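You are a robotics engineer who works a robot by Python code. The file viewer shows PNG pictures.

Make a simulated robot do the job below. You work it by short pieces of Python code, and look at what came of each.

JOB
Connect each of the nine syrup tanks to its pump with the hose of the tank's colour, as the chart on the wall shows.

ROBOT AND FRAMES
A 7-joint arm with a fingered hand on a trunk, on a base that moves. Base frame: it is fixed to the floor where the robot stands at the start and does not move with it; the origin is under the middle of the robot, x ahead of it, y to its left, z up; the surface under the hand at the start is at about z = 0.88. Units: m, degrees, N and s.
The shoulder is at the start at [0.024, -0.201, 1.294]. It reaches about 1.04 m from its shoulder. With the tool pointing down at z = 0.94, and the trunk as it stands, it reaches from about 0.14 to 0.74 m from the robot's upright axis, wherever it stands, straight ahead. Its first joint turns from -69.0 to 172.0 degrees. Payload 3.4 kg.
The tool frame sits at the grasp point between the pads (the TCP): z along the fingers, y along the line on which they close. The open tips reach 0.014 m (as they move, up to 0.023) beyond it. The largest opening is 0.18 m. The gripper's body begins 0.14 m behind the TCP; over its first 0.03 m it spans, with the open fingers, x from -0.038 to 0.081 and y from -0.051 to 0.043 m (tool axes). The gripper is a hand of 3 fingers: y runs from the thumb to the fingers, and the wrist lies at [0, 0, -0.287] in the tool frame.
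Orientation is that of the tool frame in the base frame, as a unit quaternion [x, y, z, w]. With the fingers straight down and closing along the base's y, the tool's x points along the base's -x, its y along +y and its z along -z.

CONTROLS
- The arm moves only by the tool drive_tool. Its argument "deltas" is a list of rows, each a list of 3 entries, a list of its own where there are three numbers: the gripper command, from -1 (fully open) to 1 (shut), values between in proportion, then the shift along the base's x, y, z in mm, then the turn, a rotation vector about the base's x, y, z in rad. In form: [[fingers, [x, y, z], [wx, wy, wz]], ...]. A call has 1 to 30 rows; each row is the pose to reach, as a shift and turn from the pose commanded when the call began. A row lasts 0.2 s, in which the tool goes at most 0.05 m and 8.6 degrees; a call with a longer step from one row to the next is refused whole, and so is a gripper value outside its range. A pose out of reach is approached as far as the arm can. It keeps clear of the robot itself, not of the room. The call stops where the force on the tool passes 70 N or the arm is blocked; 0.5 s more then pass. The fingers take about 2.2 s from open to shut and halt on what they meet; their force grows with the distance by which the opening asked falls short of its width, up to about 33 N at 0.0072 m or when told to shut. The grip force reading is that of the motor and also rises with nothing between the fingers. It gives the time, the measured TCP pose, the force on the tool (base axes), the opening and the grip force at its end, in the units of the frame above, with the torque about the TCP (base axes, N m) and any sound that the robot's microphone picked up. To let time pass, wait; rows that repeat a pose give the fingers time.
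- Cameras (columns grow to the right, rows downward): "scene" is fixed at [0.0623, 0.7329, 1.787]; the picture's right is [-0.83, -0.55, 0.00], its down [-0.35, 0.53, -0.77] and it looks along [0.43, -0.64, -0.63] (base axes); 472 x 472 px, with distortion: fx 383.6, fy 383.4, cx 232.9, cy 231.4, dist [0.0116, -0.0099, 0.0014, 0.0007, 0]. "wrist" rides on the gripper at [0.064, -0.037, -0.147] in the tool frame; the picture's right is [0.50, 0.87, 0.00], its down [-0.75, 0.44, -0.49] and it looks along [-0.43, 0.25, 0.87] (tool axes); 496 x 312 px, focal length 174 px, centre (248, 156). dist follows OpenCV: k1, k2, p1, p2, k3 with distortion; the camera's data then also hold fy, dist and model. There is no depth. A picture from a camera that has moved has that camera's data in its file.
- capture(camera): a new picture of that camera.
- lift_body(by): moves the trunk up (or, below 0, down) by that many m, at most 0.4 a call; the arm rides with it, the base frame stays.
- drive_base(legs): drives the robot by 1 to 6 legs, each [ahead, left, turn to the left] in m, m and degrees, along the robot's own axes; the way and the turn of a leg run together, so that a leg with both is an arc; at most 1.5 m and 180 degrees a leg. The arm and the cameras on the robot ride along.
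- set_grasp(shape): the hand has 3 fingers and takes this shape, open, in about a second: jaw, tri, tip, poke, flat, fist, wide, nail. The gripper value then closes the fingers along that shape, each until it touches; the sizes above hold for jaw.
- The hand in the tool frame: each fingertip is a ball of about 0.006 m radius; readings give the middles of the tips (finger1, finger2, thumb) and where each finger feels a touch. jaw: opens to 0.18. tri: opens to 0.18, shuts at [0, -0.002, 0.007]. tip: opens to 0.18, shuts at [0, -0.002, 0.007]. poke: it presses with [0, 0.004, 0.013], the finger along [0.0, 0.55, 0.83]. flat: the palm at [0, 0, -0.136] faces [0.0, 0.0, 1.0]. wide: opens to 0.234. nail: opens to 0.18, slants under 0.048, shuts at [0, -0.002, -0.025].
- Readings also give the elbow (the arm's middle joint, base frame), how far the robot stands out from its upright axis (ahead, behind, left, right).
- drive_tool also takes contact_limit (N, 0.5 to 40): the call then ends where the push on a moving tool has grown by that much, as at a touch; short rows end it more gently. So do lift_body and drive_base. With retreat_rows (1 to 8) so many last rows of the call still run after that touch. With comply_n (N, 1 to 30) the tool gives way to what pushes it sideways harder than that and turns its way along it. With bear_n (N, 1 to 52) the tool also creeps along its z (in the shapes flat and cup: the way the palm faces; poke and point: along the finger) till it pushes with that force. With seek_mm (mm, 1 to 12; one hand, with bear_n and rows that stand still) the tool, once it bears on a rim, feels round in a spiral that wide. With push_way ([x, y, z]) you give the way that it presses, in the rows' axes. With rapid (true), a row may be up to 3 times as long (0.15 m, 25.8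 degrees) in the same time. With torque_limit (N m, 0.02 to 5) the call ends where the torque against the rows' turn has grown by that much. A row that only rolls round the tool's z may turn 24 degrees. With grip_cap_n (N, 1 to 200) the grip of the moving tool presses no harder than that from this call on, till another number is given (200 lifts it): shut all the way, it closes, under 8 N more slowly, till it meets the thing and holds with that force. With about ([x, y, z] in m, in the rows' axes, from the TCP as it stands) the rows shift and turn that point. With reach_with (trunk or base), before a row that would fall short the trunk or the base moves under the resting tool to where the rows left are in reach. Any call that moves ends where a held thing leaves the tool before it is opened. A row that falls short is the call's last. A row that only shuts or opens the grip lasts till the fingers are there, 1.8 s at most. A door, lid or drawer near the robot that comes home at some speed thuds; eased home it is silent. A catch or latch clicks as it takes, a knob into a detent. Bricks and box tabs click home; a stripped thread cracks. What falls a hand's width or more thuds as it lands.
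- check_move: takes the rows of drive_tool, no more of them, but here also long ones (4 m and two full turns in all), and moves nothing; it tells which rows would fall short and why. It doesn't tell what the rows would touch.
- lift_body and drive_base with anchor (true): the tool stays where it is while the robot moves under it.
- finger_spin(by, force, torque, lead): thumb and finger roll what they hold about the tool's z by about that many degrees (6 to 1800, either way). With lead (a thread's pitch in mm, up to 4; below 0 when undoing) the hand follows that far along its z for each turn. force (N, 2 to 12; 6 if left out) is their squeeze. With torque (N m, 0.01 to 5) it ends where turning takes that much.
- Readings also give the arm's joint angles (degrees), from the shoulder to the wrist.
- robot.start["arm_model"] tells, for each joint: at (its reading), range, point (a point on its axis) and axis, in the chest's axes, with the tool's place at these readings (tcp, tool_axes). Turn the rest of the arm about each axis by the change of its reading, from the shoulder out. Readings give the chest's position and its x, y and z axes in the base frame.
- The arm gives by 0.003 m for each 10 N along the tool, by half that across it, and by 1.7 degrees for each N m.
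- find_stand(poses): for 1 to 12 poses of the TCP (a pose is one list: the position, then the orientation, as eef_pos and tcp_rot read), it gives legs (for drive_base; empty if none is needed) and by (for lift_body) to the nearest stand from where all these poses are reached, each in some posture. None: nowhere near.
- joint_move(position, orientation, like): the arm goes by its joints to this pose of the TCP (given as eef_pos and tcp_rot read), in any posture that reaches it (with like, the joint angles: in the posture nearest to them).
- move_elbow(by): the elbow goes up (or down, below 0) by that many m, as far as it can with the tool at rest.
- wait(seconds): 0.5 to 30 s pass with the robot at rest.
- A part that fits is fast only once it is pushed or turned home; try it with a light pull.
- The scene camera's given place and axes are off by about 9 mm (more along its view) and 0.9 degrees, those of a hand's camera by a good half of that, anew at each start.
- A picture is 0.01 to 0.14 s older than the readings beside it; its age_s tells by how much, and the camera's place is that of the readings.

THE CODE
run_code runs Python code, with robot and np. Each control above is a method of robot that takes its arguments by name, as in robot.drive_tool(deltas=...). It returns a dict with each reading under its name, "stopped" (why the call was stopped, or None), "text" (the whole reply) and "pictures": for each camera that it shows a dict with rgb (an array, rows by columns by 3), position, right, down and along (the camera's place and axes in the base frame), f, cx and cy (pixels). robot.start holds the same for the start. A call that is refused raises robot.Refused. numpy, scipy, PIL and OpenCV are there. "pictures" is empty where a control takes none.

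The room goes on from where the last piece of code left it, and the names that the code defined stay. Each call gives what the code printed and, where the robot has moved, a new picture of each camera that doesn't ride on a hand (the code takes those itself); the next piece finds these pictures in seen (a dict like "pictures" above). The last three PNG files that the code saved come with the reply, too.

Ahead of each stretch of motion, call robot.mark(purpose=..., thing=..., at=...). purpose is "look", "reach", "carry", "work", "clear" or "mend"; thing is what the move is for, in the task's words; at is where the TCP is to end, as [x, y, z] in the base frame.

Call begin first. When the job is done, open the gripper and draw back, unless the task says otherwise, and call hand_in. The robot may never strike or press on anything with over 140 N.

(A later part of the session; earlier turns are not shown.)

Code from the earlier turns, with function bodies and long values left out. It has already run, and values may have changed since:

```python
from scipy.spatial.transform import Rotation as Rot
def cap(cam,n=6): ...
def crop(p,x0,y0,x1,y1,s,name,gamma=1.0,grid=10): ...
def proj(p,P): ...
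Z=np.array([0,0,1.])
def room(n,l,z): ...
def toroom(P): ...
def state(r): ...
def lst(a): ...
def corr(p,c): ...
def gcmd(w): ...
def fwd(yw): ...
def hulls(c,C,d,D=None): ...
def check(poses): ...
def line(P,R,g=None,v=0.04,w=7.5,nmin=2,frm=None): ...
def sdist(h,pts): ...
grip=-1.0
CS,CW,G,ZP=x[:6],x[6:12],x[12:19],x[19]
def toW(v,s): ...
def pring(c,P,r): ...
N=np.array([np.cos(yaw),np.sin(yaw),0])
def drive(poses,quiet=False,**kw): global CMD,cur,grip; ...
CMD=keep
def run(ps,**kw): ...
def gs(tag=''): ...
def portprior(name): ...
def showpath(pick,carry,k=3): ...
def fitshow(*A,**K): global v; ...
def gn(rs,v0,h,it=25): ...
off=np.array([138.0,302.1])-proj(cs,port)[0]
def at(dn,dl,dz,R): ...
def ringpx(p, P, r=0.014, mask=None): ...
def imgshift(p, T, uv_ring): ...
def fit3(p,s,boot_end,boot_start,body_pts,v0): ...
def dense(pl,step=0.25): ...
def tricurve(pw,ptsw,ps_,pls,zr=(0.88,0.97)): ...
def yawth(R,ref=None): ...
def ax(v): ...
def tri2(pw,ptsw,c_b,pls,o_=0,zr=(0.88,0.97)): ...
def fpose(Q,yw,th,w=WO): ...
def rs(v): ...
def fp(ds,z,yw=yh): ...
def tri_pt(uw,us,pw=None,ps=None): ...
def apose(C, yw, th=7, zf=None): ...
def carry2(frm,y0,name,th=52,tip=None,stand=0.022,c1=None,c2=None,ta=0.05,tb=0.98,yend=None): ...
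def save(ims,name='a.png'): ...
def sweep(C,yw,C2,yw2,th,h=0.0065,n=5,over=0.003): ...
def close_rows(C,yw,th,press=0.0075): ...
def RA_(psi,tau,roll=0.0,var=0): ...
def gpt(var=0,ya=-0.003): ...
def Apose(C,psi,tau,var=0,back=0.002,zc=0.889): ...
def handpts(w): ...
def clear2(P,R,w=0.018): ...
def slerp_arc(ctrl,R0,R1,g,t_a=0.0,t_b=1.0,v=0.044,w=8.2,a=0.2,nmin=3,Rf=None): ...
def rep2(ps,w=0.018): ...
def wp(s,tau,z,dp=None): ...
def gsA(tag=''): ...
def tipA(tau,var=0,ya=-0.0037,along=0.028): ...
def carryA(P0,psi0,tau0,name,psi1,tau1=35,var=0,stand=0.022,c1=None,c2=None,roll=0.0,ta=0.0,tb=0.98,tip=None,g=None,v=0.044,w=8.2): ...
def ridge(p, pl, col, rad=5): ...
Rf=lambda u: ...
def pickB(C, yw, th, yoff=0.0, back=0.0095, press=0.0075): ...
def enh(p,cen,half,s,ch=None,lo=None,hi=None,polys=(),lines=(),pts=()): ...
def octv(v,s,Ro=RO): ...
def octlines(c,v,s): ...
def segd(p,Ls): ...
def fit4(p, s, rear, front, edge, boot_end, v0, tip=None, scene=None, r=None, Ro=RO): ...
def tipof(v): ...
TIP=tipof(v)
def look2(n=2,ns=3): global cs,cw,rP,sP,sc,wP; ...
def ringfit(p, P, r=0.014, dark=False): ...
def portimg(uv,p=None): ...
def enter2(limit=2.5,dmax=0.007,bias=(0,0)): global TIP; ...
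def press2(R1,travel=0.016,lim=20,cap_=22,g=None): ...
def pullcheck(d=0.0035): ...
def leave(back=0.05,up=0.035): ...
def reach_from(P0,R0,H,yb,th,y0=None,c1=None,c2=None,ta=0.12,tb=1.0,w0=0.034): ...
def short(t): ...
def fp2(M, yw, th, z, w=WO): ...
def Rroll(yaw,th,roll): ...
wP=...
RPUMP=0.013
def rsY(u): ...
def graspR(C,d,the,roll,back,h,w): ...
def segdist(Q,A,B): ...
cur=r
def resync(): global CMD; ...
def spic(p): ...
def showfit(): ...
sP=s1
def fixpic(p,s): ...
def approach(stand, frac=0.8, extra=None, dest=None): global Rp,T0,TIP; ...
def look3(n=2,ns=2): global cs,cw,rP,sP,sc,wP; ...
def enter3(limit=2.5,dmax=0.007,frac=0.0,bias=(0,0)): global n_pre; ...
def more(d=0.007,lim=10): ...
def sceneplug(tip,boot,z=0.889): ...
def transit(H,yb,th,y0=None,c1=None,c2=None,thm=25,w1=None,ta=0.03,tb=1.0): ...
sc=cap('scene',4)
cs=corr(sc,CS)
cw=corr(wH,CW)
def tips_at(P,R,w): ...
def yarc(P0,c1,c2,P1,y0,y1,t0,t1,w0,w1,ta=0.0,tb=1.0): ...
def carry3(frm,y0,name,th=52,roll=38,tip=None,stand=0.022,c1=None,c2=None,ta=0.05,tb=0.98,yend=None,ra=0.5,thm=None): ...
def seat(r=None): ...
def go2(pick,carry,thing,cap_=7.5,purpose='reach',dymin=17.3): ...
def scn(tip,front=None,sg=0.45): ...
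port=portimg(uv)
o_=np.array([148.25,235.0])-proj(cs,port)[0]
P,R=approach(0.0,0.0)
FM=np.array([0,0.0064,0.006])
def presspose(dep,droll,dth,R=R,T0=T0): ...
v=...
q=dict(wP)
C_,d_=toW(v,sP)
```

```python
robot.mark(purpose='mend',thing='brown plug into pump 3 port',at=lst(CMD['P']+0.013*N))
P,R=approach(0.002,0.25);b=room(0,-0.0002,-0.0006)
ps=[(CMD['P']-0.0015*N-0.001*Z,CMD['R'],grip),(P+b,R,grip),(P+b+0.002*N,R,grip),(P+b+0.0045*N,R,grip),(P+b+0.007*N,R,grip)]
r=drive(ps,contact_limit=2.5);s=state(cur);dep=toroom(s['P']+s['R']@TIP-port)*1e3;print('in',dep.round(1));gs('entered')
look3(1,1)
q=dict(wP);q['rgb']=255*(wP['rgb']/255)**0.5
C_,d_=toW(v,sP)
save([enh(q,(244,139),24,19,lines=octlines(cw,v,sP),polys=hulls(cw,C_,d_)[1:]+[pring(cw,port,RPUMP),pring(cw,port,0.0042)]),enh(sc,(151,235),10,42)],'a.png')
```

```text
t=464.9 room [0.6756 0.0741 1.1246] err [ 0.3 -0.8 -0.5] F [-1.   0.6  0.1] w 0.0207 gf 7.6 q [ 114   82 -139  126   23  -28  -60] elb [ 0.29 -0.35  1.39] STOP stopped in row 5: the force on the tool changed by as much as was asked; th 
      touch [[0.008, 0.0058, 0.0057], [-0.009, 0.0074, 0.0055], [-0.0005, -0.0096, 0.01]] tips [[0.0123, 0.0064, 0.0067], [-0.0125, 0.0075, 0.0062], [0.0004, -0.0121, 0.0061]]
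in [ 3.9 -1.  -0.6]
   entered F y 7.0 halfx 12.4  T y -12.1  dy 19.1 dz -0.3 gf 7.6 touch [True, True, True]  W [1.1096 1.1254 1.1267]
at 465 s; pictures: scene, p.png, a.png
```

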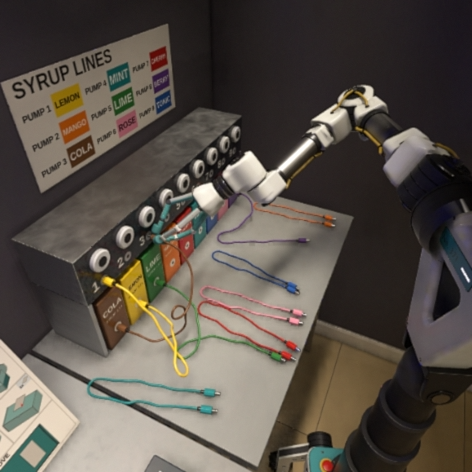

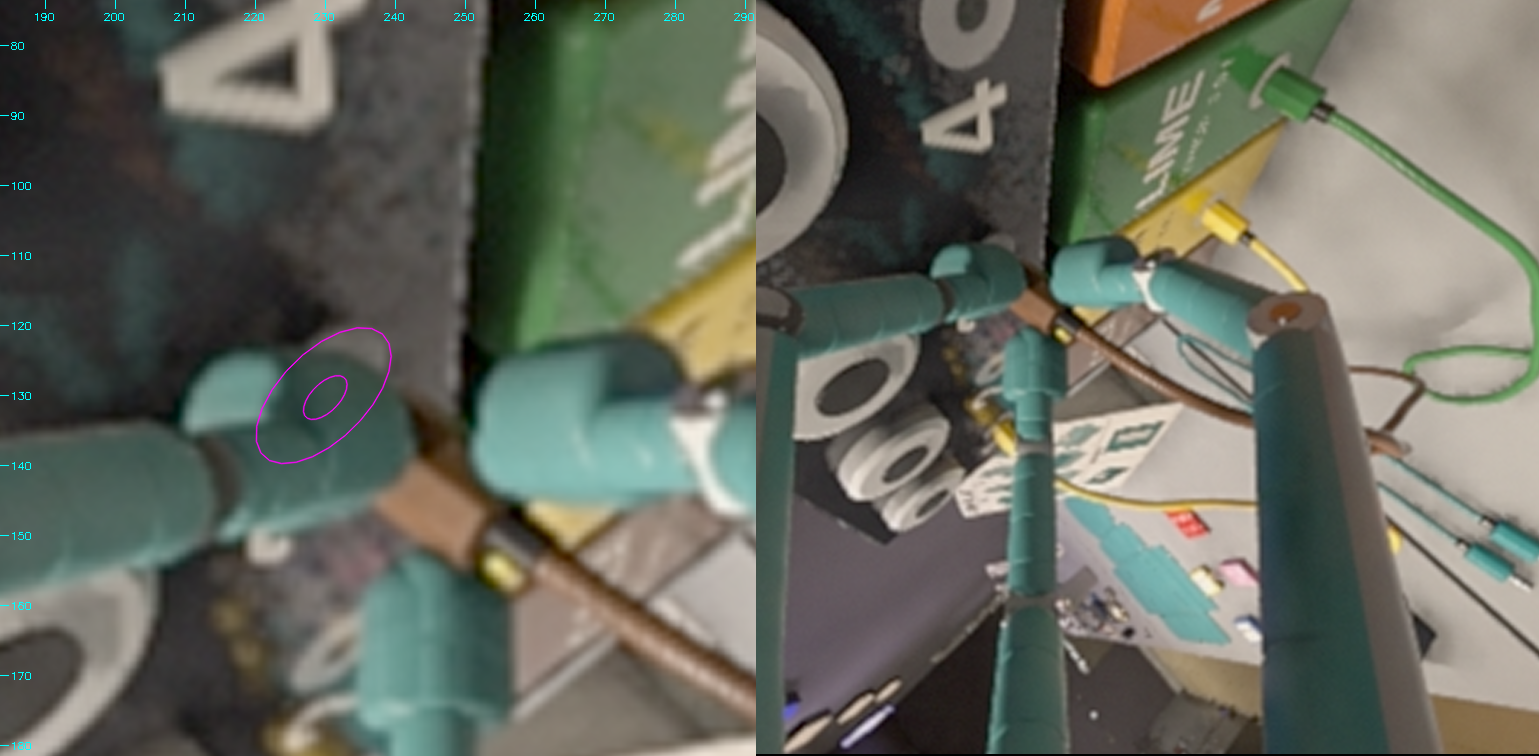

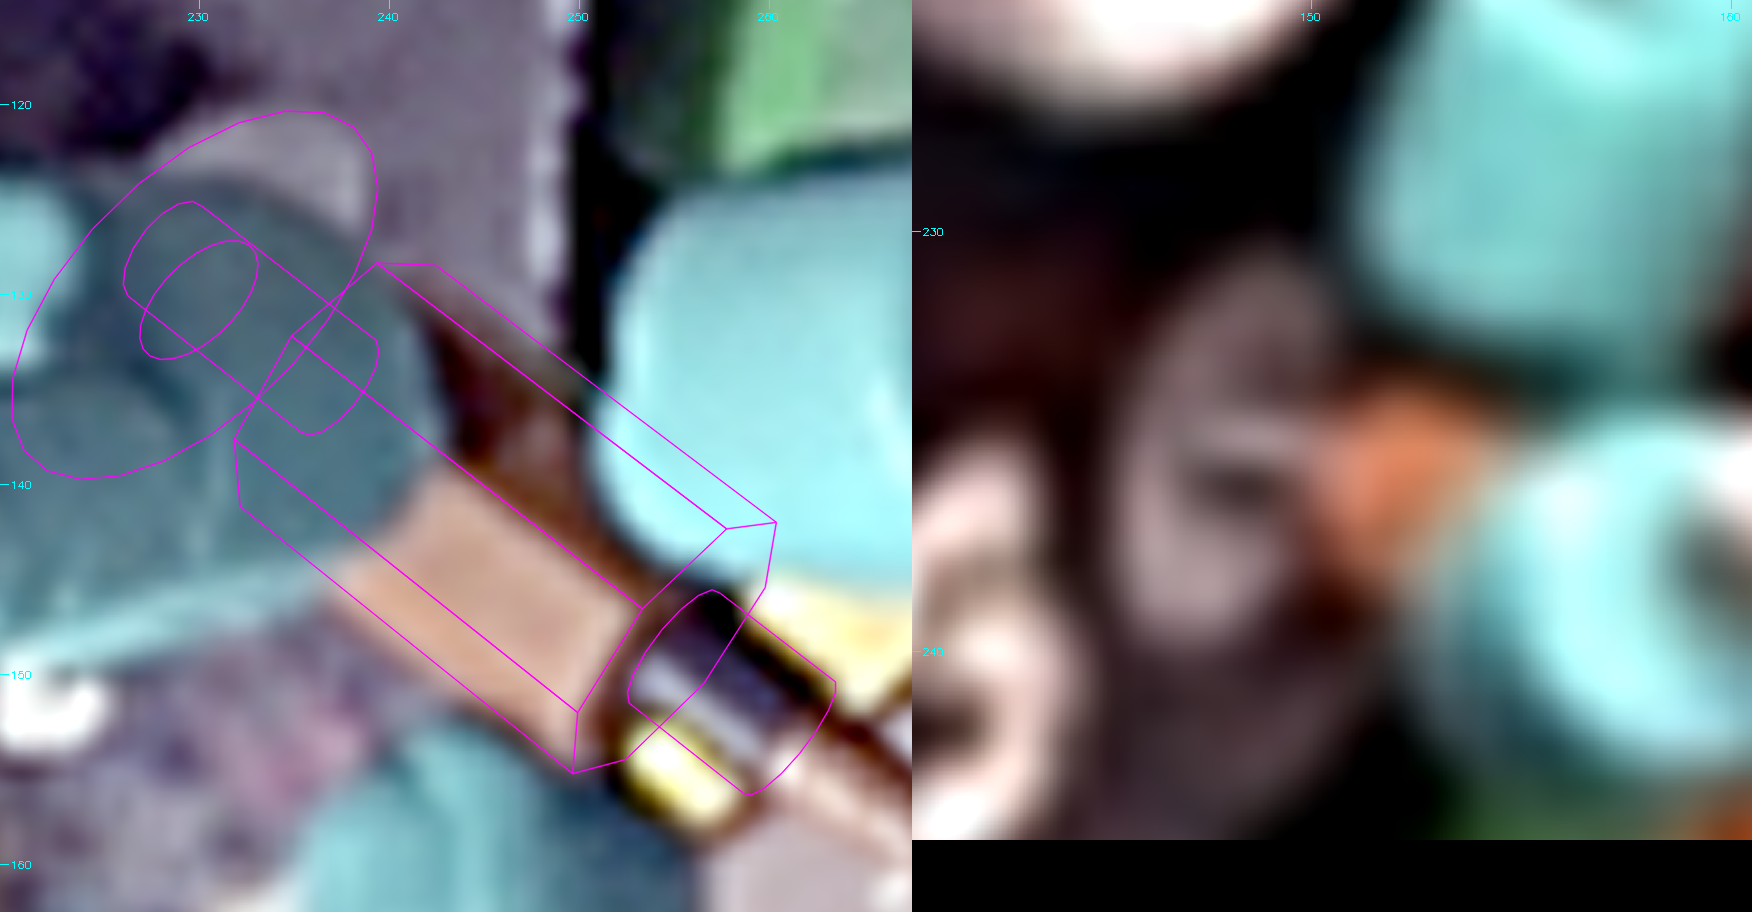

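```python
def press3(dth=0.0,lift=(0,0),travel=0.016,lim=19,w=None,cap_=22,dfull=0.009):
    R0=CMD['R'];F0=CMD['P']+R0@FM;g=grip if w is None else gcmd(w);ps=[]
    for dn in np.r_[0.0007,np.arange(0.003,travel-0.001,0.003),travel]:
        f=min(1,(dn+0.001)/dfull);R=R0@Rot.from_rotvec([np.radians(dth*f),0,0]).as_matrix()
        ps.append((F0+dn*N+f*room(0,*lift)-R@FM,R,g))
    print('clear',[clear2(P,R)[:2].round(4).tolist() for P,R,g in ps[:5]])
    s0=state(cur);r=drive(ps,grip_cap_n=cap_,contact_limit=lim);s=state(r)
    print('fingers went',(toroom(s['P']+s['R']@FM-s0['P']-s0['R']@FM)*1e3).round(1),r.get('heard'));gs('pressed');return r
robot.mark(purpose='work',thing='press brown plug home in pump 3',at=lst(CMD['P']+0.011*N))
r=press3(dth=13,lift=(0.0005,0.002),travel=0.016,lim=19,w=0.010)
look3(1,2)
```

```text
clear [[0.0072, -0.0012], [0.0065, 0.0014], [0.0047, 0.0038], [0.0025, 0.0047], [-0.0005, 0.0024]]
t=466.4 room [0.6792 0.0736 1.1262] err [-0.8 -1.   1.1] F [ 0.4 -0.9  0.1] w 0.0094 gf 0.1 q [ 105   81 -135  126    2  -34  -42] elb [ 0.29 -0.35  1.38] STOP stopped in row 5: the held thing left the tool; the commanded pose is now t 
fingers went [ 4.8 -0.4  1.5] None
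   pressed F y 4.6 halfx 10.4  T y -10.0  dy 14.6 dz -2.7 gf 0.1 touch []  W [1.1135 1.1258 1.129 ]
at 467 s; pictures: scene, p.png, a.png
```

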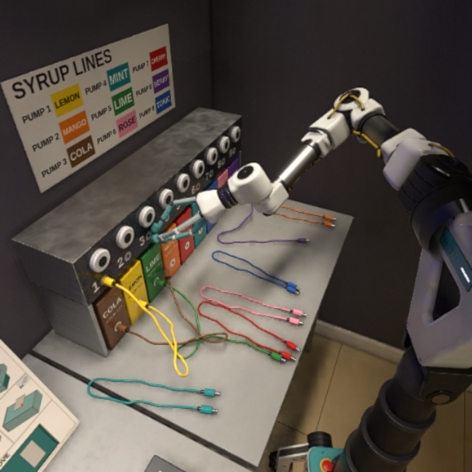

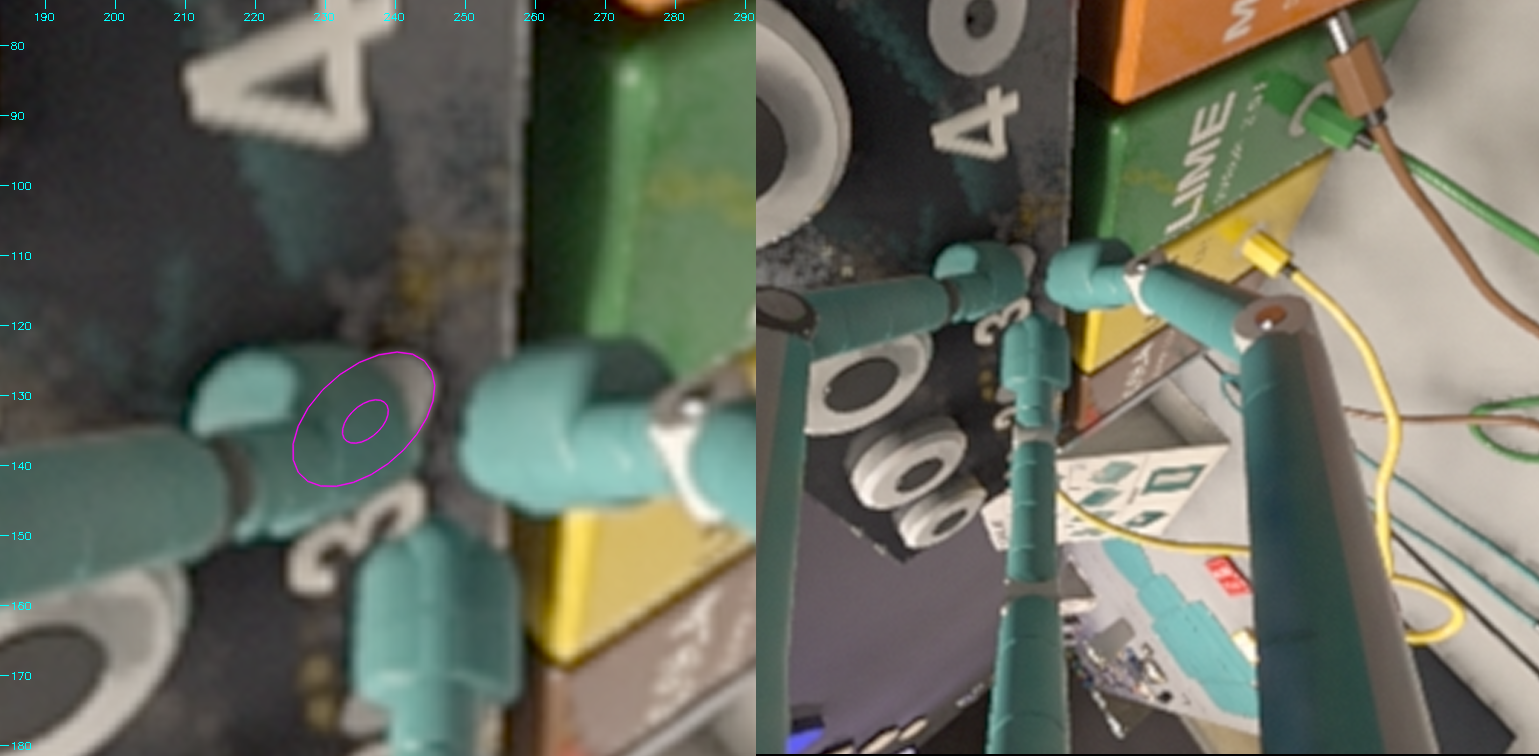

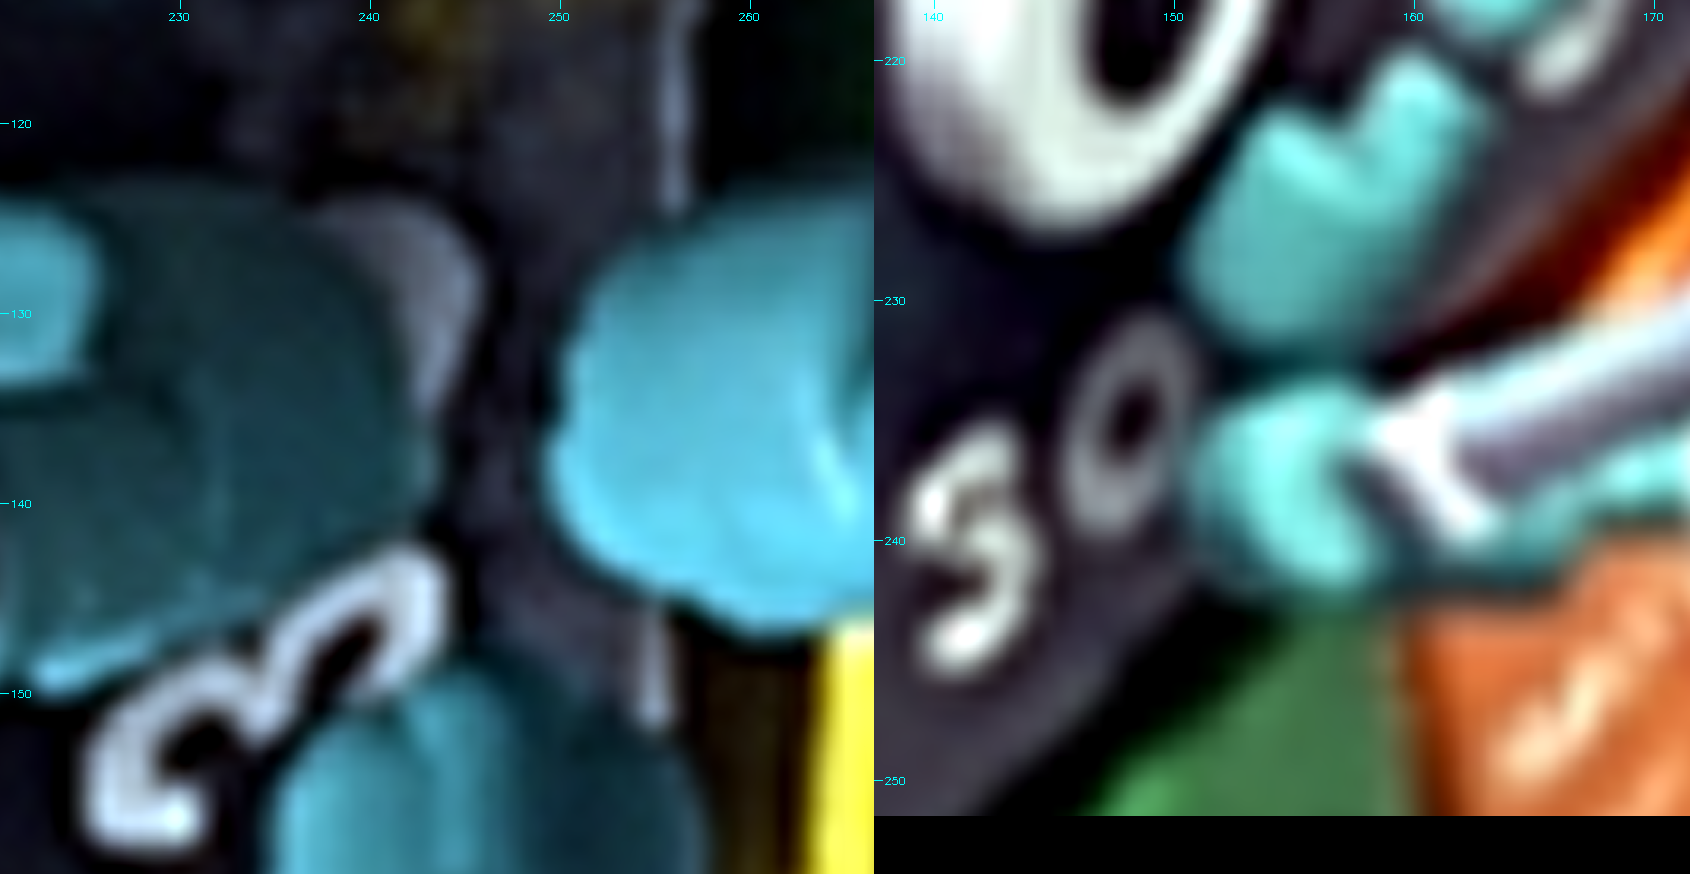

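```python
wH=cap('wrist',4);sc=cap('scene',5);cs=corr(sc,CS);cw=corr(wH,CW)
save([crop(wH,320,20,496,260,4,None,0.7,grid=20),crop(sc,130,250,250,385,7,None,0.7,grid=10)],'a.png')
save([enh(wH,(356,68),26,16),enh(sc,(172,284),15,27)],'b.png')
```

```text
at 467 s; pictures: a.png, b.png
```

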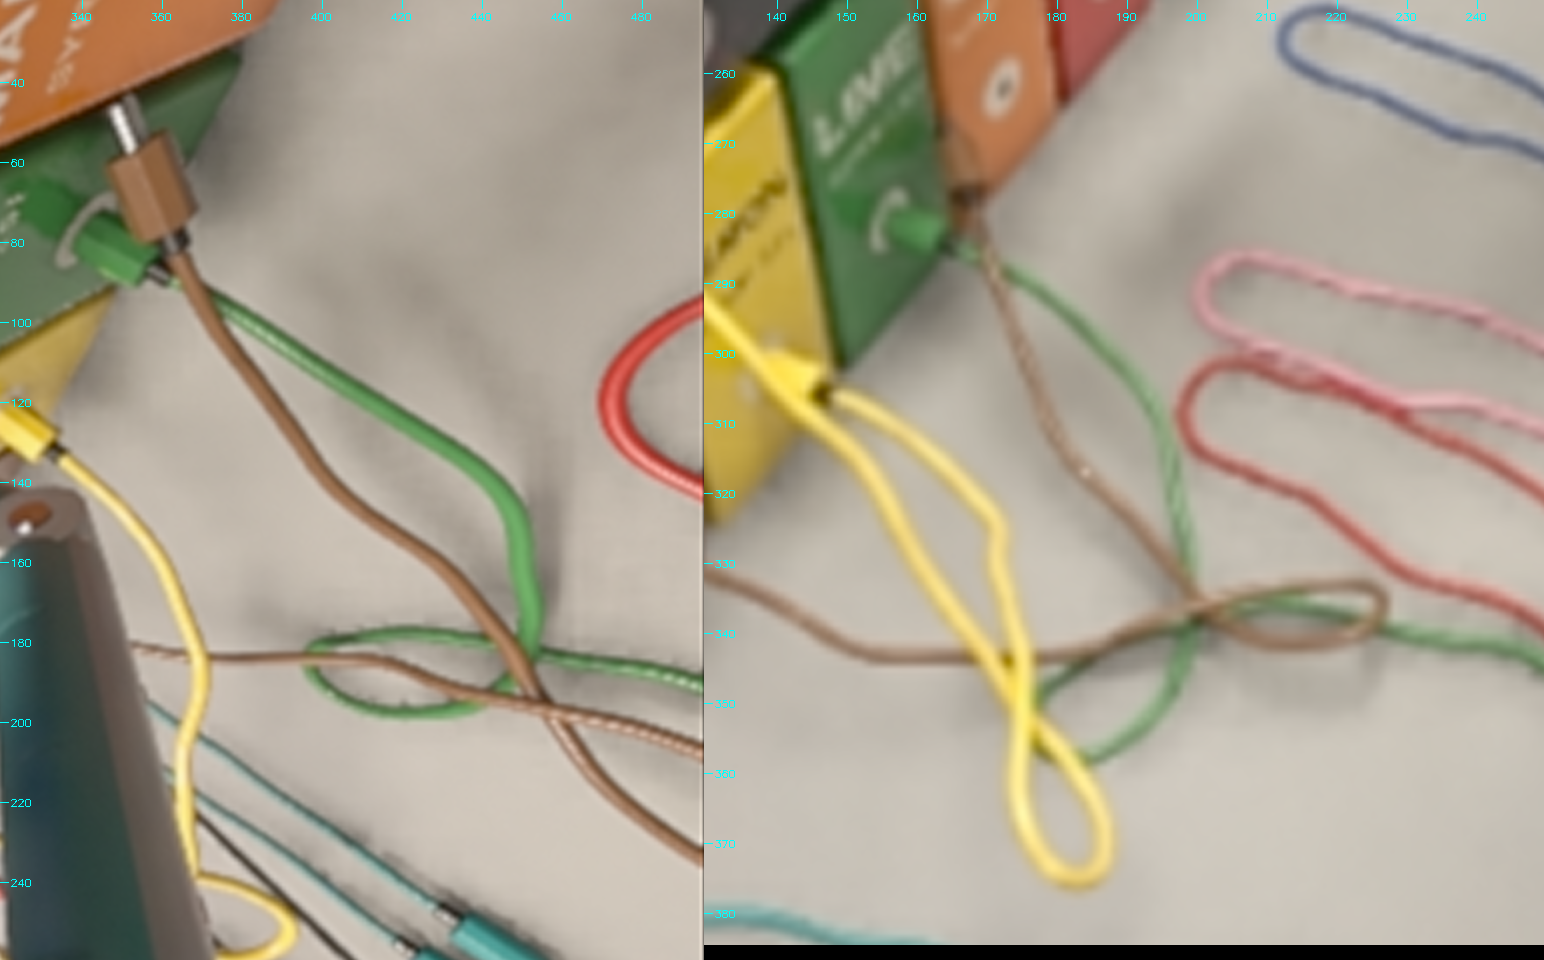

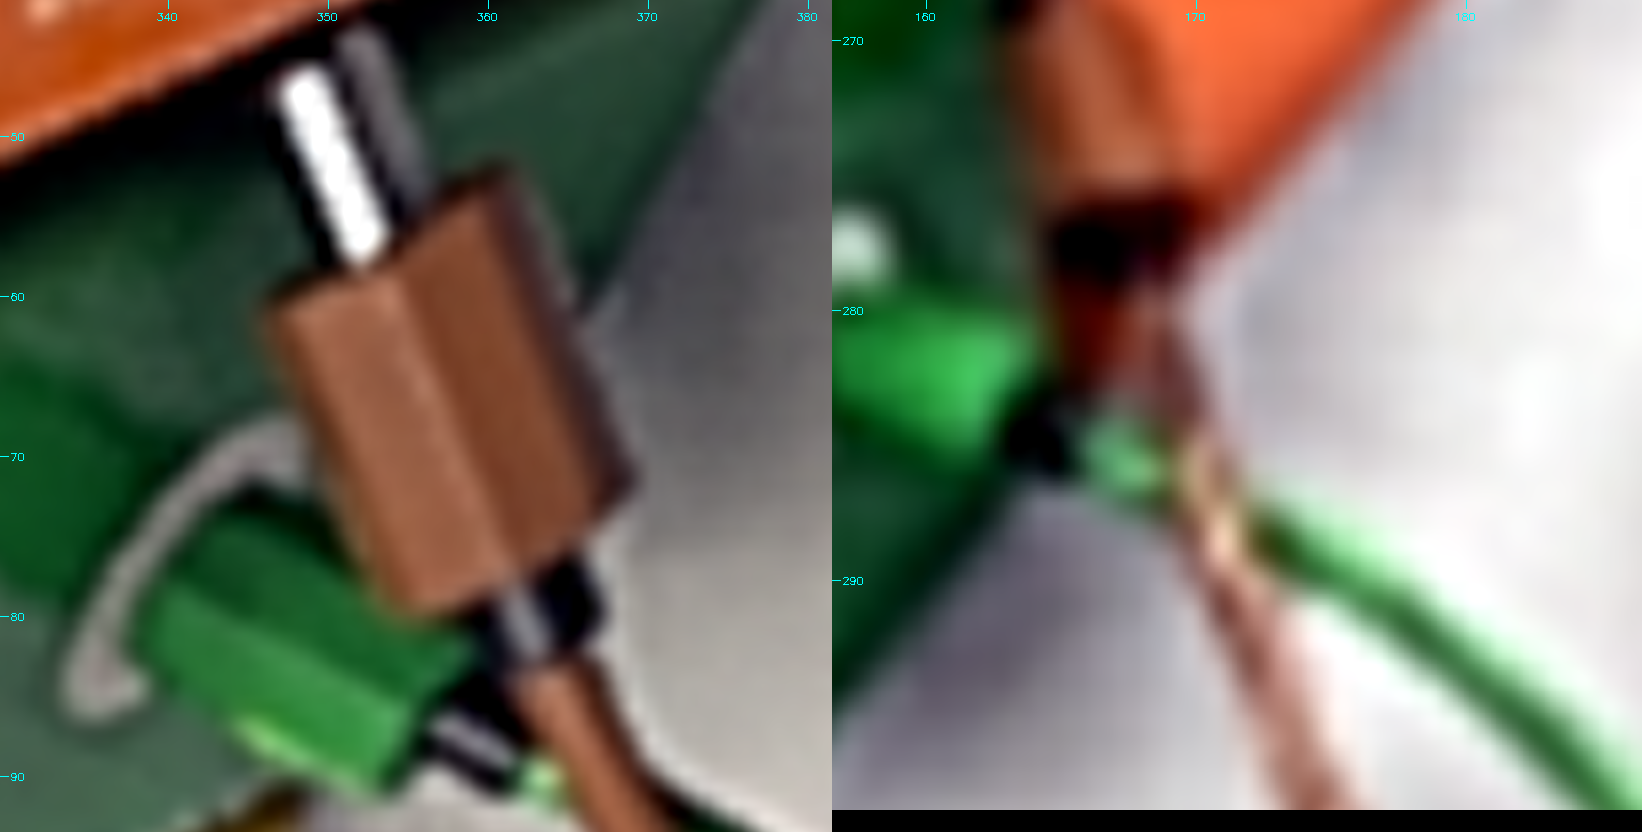

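```python
save([enh(sc,(167,274),13,32),crop(sc,150,255,185,295,21,None,0.8,grid=5)],'a.png')
print(off,proj(cs,portprior('lime')),proj(cs,portprior('mango')),proj(cw,portprior('lime')))
```

```text
[ 0.1736 -0.0627] [[156.184 281.031]] [[172.5775 262.1621]] [[342.0762  78.594 ]]
at 467 s; pictures: a.png
```

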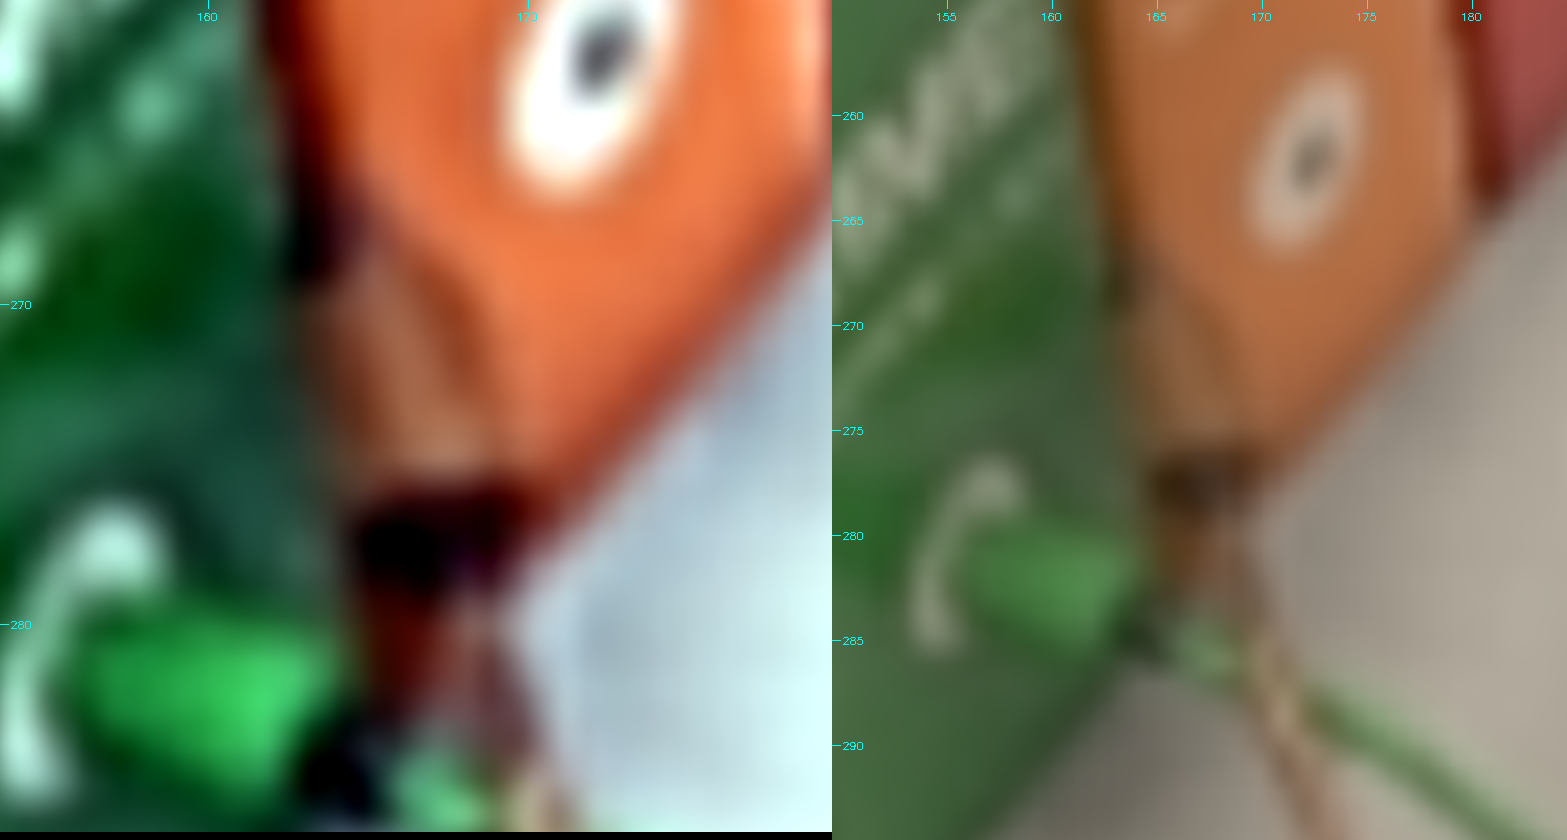

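```python
def dirv(yw,pt): return np.cos(np.radians(pt))*fwd(yw)+np.sin(np.radians(pt))*Z
def fitfree(pw,wpts,spts,edge,C0,yw0,pt0=0,os_=None,ow=(0,0)):
    cw=corr(pw,CW);os_=off if os_ is None else os_
    def rs(x):
        C,d=x[:3],dirv(x[3],x[4]);out=[]
        for s_,q in wpts.items(): out+=list((proj(cw,C+s_*d)[0]+ow-q)/0.6)
        for s_,q in spts.items(): out+=list((proj(cs,C+s_*d)[0]+os_-q)/0.5)
        if len(edge): out+=list(sdist(hulls(cw,C,d)[0]+np.array(ow,np.float32),np.array(edge,float))/0.5)
        return np.array(out)
    x,res,S=gn(rs,np.r_[C0,yw0,pt0],[5e-4]*3+[1,1],it=25);C,d=x[:3],dirv(x[3],x[4])
    print('C',toroom(C).round(4),'yaw %.1f pitch %.1f'%(x[3],x[4]),'d',toroom(d).round(3),'sd',(np.sqrt(np.diag(S))*[1e3,1e3,1e3,1,1]).round(1),'\nres',res.round(1),'\ntip',toroom(C+0.0259*d).round(4))
    save([enh(pw,proj(cw,C)[0],30,14,polys=[h+ow for h in hulls(cw,C,d)]),enh(sc,proj(cs,C)[0],14,30,polys=[h+os_ for h in hulls(cs,C,d)])],'a.png')
    return C,d
o_=np.array([172.3,262.1])-proj(cs,portprior('mango'))[0]
Cf,df=fitfree(wH,{0.0259:(349.2,44.6),-0.0204:(364.2,82.8)},{-0.0124:(167.5,276.5),-0.0204:(168.2,279.0),0.0124:(165.0,269.5)},[(346,61),(349,70),(353,79),(361,51.5),(365,61),(369.2,71)],room(0.68,0.06,0.96),-30,0,o_)
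bh=tri2(wH,[(368,92),(376,106),(388,123),(402,141),(420,153)],cs,[[(168.2,279),(170.5,287),(173.5,296),(177,305),(181,313),(186,319),(193,326),(199,333)]],o_,zr=(0.88,1.0))
gh=tri2(wH,[(362,90),(380,101),(400,113),(425,128),(445,143)],cs,[[(163,284),(167,286),(173,288.5),(181,294),(188,300),(194,309),(196.5,318)]],o_,zr=(0.88,1.0))
```

```text
C [0.6892 0.0552 0.9549] yaw -34.1 pitch 8.2 d [ 0.725 -0.674  0.142] sd [0.5 0.5 0.9 2.4 3.5] 
res [ 0.1  1.7 -1.  -1.8 -0.9 -1.1 -0.9 -2.  -0.1  0.4  0.3  1.5  1.   1.1  0.1  0.8] 
tip [0.708  0.0377 0.9586]
Traceback (most recent call last):
  File "code265", line 16, in <module>
    bh=tri2(wH,[(368,92),(376,106),(388,123),(402,141),(420,153)],cs,[[(168.2,279),(170.5,287),(173.5,296),(177,305),(181,313),(186,319),(193,326),(199,333)]],o_,zr=(0.88,1.0))
  File "code145", line 12, in tri2
    cw=corr(pw,CW);D=dense(pls);out=[]
                     ~~~~~^^^^^
  File "code141", line 2, in dense
    pl=np.array(pl,float);s=np.r_[0,np.cumsum(np.linalg.norm(np.diff(pl,axis=0),axis=1))];t=np.arange(0,s[-1],step);return np.c_[np.interp(t,s,pl[:,0]),np.interp(t,s,pl[:,1])]
                                                                                                                                 ~~~~~~~~~^^^^^^^^^^^^^
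ValueError: object too deep for desired array
at 467 s; pictures: a.png
```

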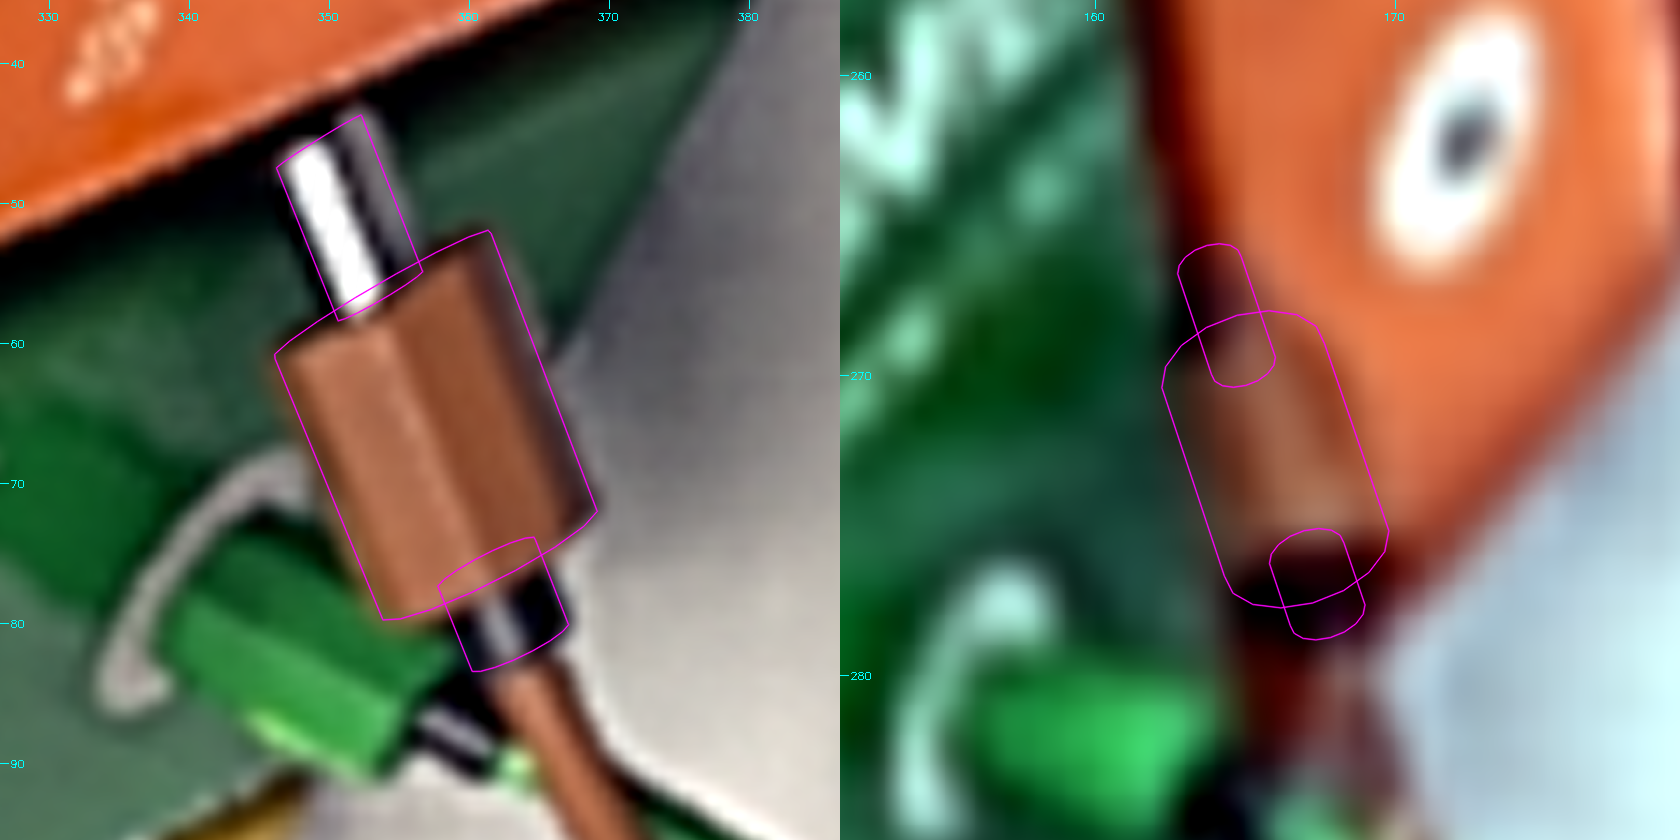

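```python
bh=tri2(wH,[(368,92),(376,106),(388,123),(402,141),(420,153)],cs,[(168.2,279),(170.5,287),(173.5,296),(177,305),(181,313),(186,319),(193,326),(199,333)],o_,zr=(0.88,1.0))
gh=tri2(wH,[(362,90),(380,101),(400,113),(425,128),(445,143)],cs,[(163,284),(167,286),(173,288.5),(181,294),(188,300),(194,309),(196.5,318)],o_,zr=(0.88,1.0))
def chain(pts,r,step=0.003):
    pts=np.array(pts);s=np.r_[0,np.cumsum(np.linalg.norm(np.diff(pts,axis=0),axis=1))];t=np.arange(0,s[-1]+step/2,step)
    return np.c_[np.stack([np.interp(t,s,pts[:,i]) for i in range(3)],1),np.full(len(t),r)]
def plugob(k,hose=0.04):
    p=portprior(k);return np.vstack([chain([p,p-0.019*N],0.0085),chain([p-0.02*N,p-(0.033+hose)*N-0.1*hose*Z],0.004)])
def obsd(P,R,w,OB):
    H,rad=handpts(w);Q=H@R.T+P
    return (np.linalg.norm(Q[:,None]-OB[None,:,:3],axis=2)-rad[:,None]-OB[None,:,3]).min()
OB=np.vstack([plugob('lime',0.0),chain(gh,0.0035),plugob('lemon',0.06)]);OBb=chain(np.vstack([Cf-0.022*df,bh]),0.0035)
res=[]
for sk in(0,8,16):
  for ro in(0,10,20,30,40):
    for the in(55,62,70):
        d=Rot.from_rotvec(Z*np.radians(sk)).apply(df);P,R=graspR(Cf,d,the,ro,0.007,0.0055,0.029)
        res.append((sk,ro,the,*(np.array([clear2(P,R,0.029)[0],obsd(P,R,0.029,OB),obsd(P,R,0.029,OBb),clear2(P,R,0.018)[0],obsd(P,R,0.018,OB)])*1e3).round(1)))
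for r_ in res:
    if min(r_[3:6])>-1.5: print(*r_)
```

```text
(368, 92) [0.6639 0.0786 0.9495] 0.03 width 0.0045
(376, 106) [0.6478 0.0936 0.942 ] 0.08 width 0.0045
(388, 123) [0.625  0.1133 0.9295] 0.07 width 0.004
(402, 141) [0.5976 0.1337 0.917 ] 0.05 width 0.0035
(420, 153) [0.5715 0.1441 0.9035] 0.06 width 0.003
(362, 90) [0.675  0.0865 0.939 ] 0.01 width 0.003
(380, 101) [0.6484 0.0876 0.9385] 0.1 width 0.003
(400, 113) [0.6222 0.091  0.934 ] 0.03 width 0.003
(425, 128) [0.5919 0.0969 0.9255] 0.08 width 0.003
(445, 143) [0.5656 0.1085 0.9125] 0.11 width 0.0045
0 30 55 3.5 1.6 13.7 5.8 3.1
0 30 62 3.1 1.1 14.0 5.7 2.1
0 40 55 4.2 5.2 13.7 6.4 6.1
0 40 62 3.8 1.6 14.0 6.3 1.4
8 30 55 6.5 1.5 11.1 8.1 3.1
8 30 62 6.0 0.9 11.4 8.0 2.1
8 30 70 5.6 0.4 11.8 7.9 1.0
8 40 55 7.2 4.8 11.2 8.6 6.1
8 40 62 6.8 4.8 11.5 8.5 5.6
8 40 70 6.3 4.3 11.9 8.4 4.6
16 30 55 7.9 1.5 8.3 9.2 3.6
16 30 62 9.1 0.9 8.6 10.3 2.9
16 30 70 8.6 0.3 9.1 10.1 1.7
16 40 55 8.8 4.7 8.6 9.9 6.5
16 40 62 9.8 4.7 8.9 10.8 5.9
16 40 70 9.3 4.3 9.3 10.7 5.4
at 467 s; pictures: none, as the robot has not moved
```

```python
dg=Rot.from_rotvec(Z*np.radians(8)).apply(df);WG=0.030
Pg,Rg=graspR(Cf,dg,62,40,0.007,0.0055,WG)
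OBp=chain([Cf-0.006*df,Cf+0.006*df],0.0087)
for b in(0,0.01,0.02,0.03,0.045):
    P=Pg-b*Rg[:,2];print(b,(np.array([clear2(P,Rg,WG)[0],obsd(P,Rg,WG,OB),obsd(P,Rg,WG,OBb),obsd(P,Rg,WG,OBp)])*1e3).round(1))
H=Pg-0.033*Rg[:,2];P0=CMD['P'].copy()
ps=slerp_arc([P0,P0-0.05*N-0.01*Z,H-0.04*Rg[:,2]+0.02*Z,H],CMD['R'],Rg,lambda t:gcmd(0.01+(0.04-0.01)*np.clip((t-0.2)/0.5,0,1)),0.1,0.9,v=0.04,w=7)
OBy=chain([portprior(1)-0.03*N,room(0.62,0.265,1.09),room(0.53,0.26,1.0),room(0.45,0.26,0.94)],0.01)
rep2(ps,0.04);print(min(obsd(P,R,0.04,np.vstack([OB,OBb])) for P,R,g in ps),min(obsd(P,R,0.04,OBy) for P,R,g in ps+[(Pg,Rg,0)]))
t=check(ps+[(Pg,Rg,grip)])
if 'every row' in t:
    robot.mark(purpose='mend',thing='regrip the fallen brown (cola) plug',at=lst(Pg))
    r=run(ps);wH=cap('wrist',3);sc=cap('scene',3);cs=corr(sc,CS);cw=corr(wH,CW)
    save([enh(wH,proj(cw,Cf)[0],28,16,polys=hulls(cw,Cf,df)),crop(wH,120,20,420,300,3,None,0.7,grid=0)],'a.png')
```

```text
0 [ 6.6  4.7 11.8  3. ]
0.01 [15.9  6.4  6.6  5.9]
0.02 [25.3 11.6  5.7 11.3]
0.03 [34.6 15.9  7.  18.8]
0.045 [48.6 15.3 13.3 31.8]
rows 11 clear face/head/table/wall [ 0.    -0.001  0.032  0.547] | every row is in reach
0.010843170971256543 0.08320755159606925
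t=469.2 room [0.6471 0.0668 0.963 ] err [-2.  -1.4 -0.9] F [-0.1 -0.6 -0.4] w 0.0391 gf 0.1 q [  59   42 -118  104  -13 -106   -5] elb [ 0.4  -0.16  1.22]
at 469 s; pictures: scene, a.png
```

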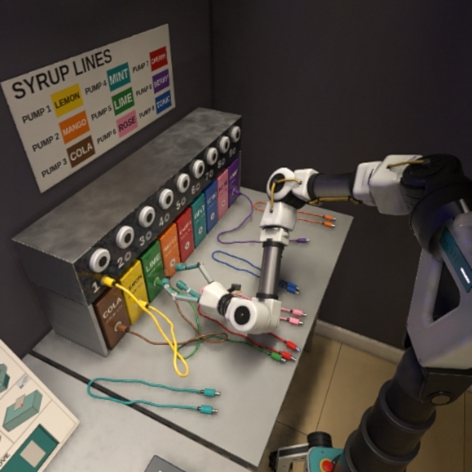

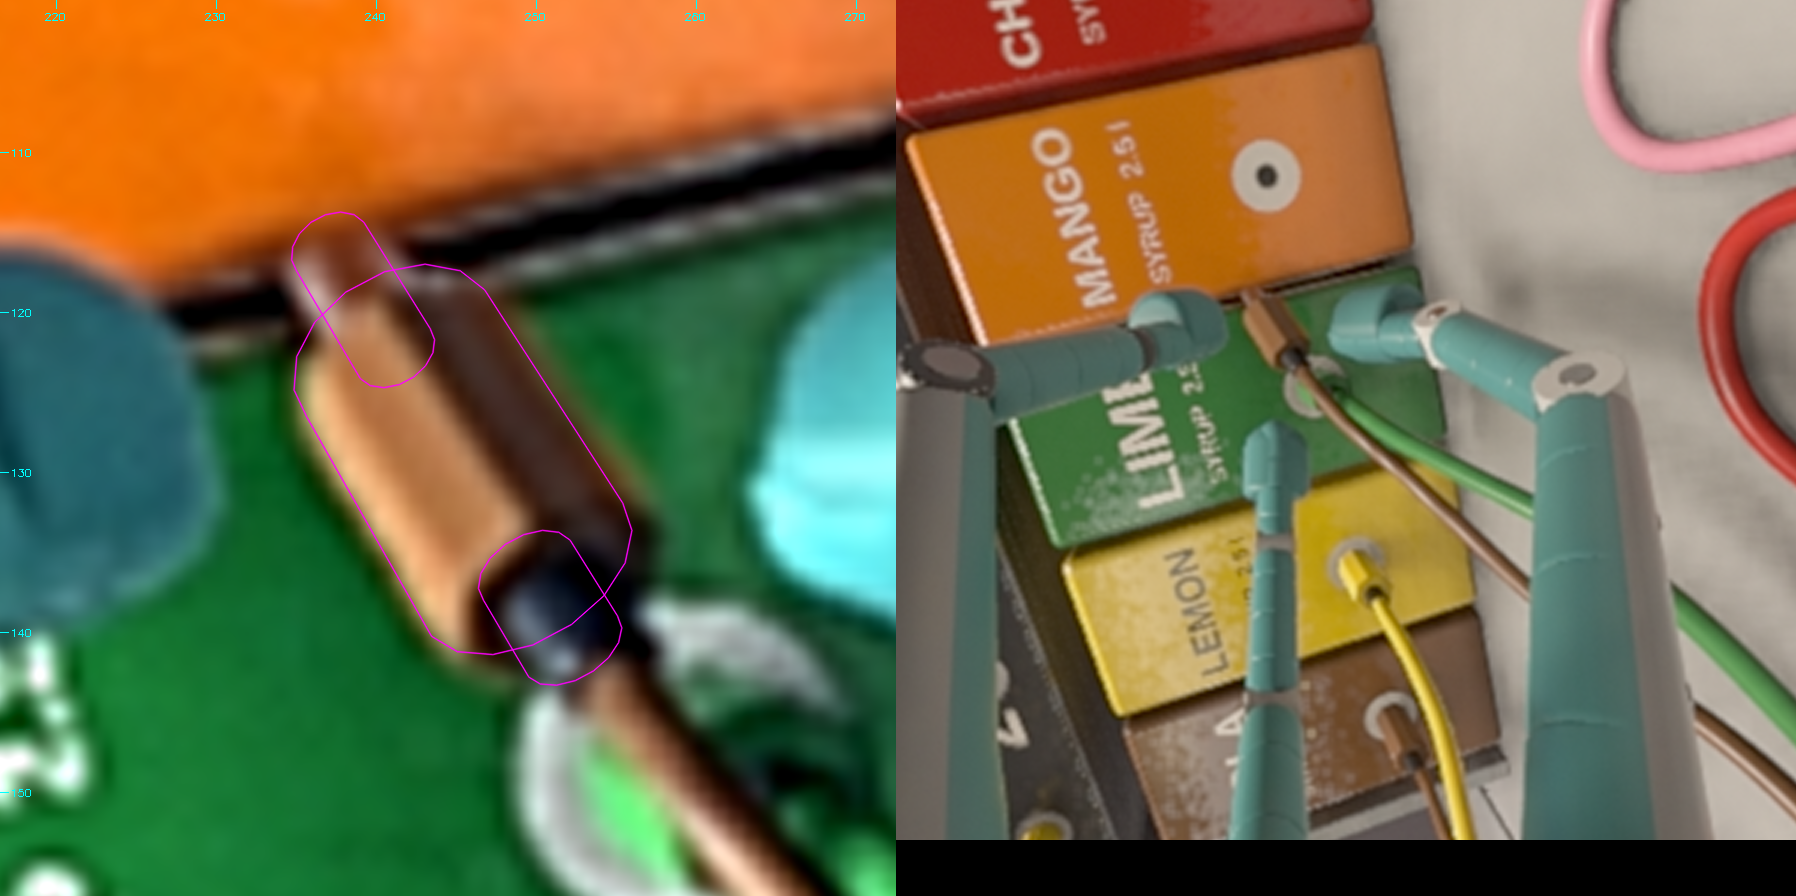

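```python
dist=(Cf-cw['position'])@cw['along'];Cf2=Cf+(1.1*cw['right']+1.1*cw['down'])*dist/174
Pg,Rg=graspR(Cf2,dg,62,40,0.0065,0.0055,WG);g=gcmd(WG);gg=gcmd(0.012)
ps=line(Pg,Rg,g,v=0.014)+[(Pg,Rg,g),(Pg,Rg,gcmd(0.023)),(Pg,Rg,gg),(Pg,Rg,gg),(Pg,Rg,gg)]
r=drive(ps,grip_cap_n=7.5);gs('air')
look3(2,1)
```

```text
t=471.7 room [0.6791 0.0587 0.9558] err [-0.6 -1.5  0.4] F [ 0.3 -0.4  0.7] w 0.0197 gf 7.9 q [  60   43 -118  100  -12 -101   -4] elb [ 0.4  -0.16  1.22]  
      touch [[0.0085, 0.0063, 0.0059], [-0.0075, 0.0042, 0.0057], [0.0018, -0.0092, 0.0066]] tips [[0.0128, 0.0065, 0.0076], [-0.0112, 0.0052, 0.0066], [0.0003, -0.0124, 0.0049]]
   air F y 5.8 halfx 12.0  T y -12.4  dy 18.2 dz -2.2 gf 7.9 touch [True, True, True]  W [0.9411 0.9576 0.9636]
at 472 s; pictures: scene, p.png, a.png
```

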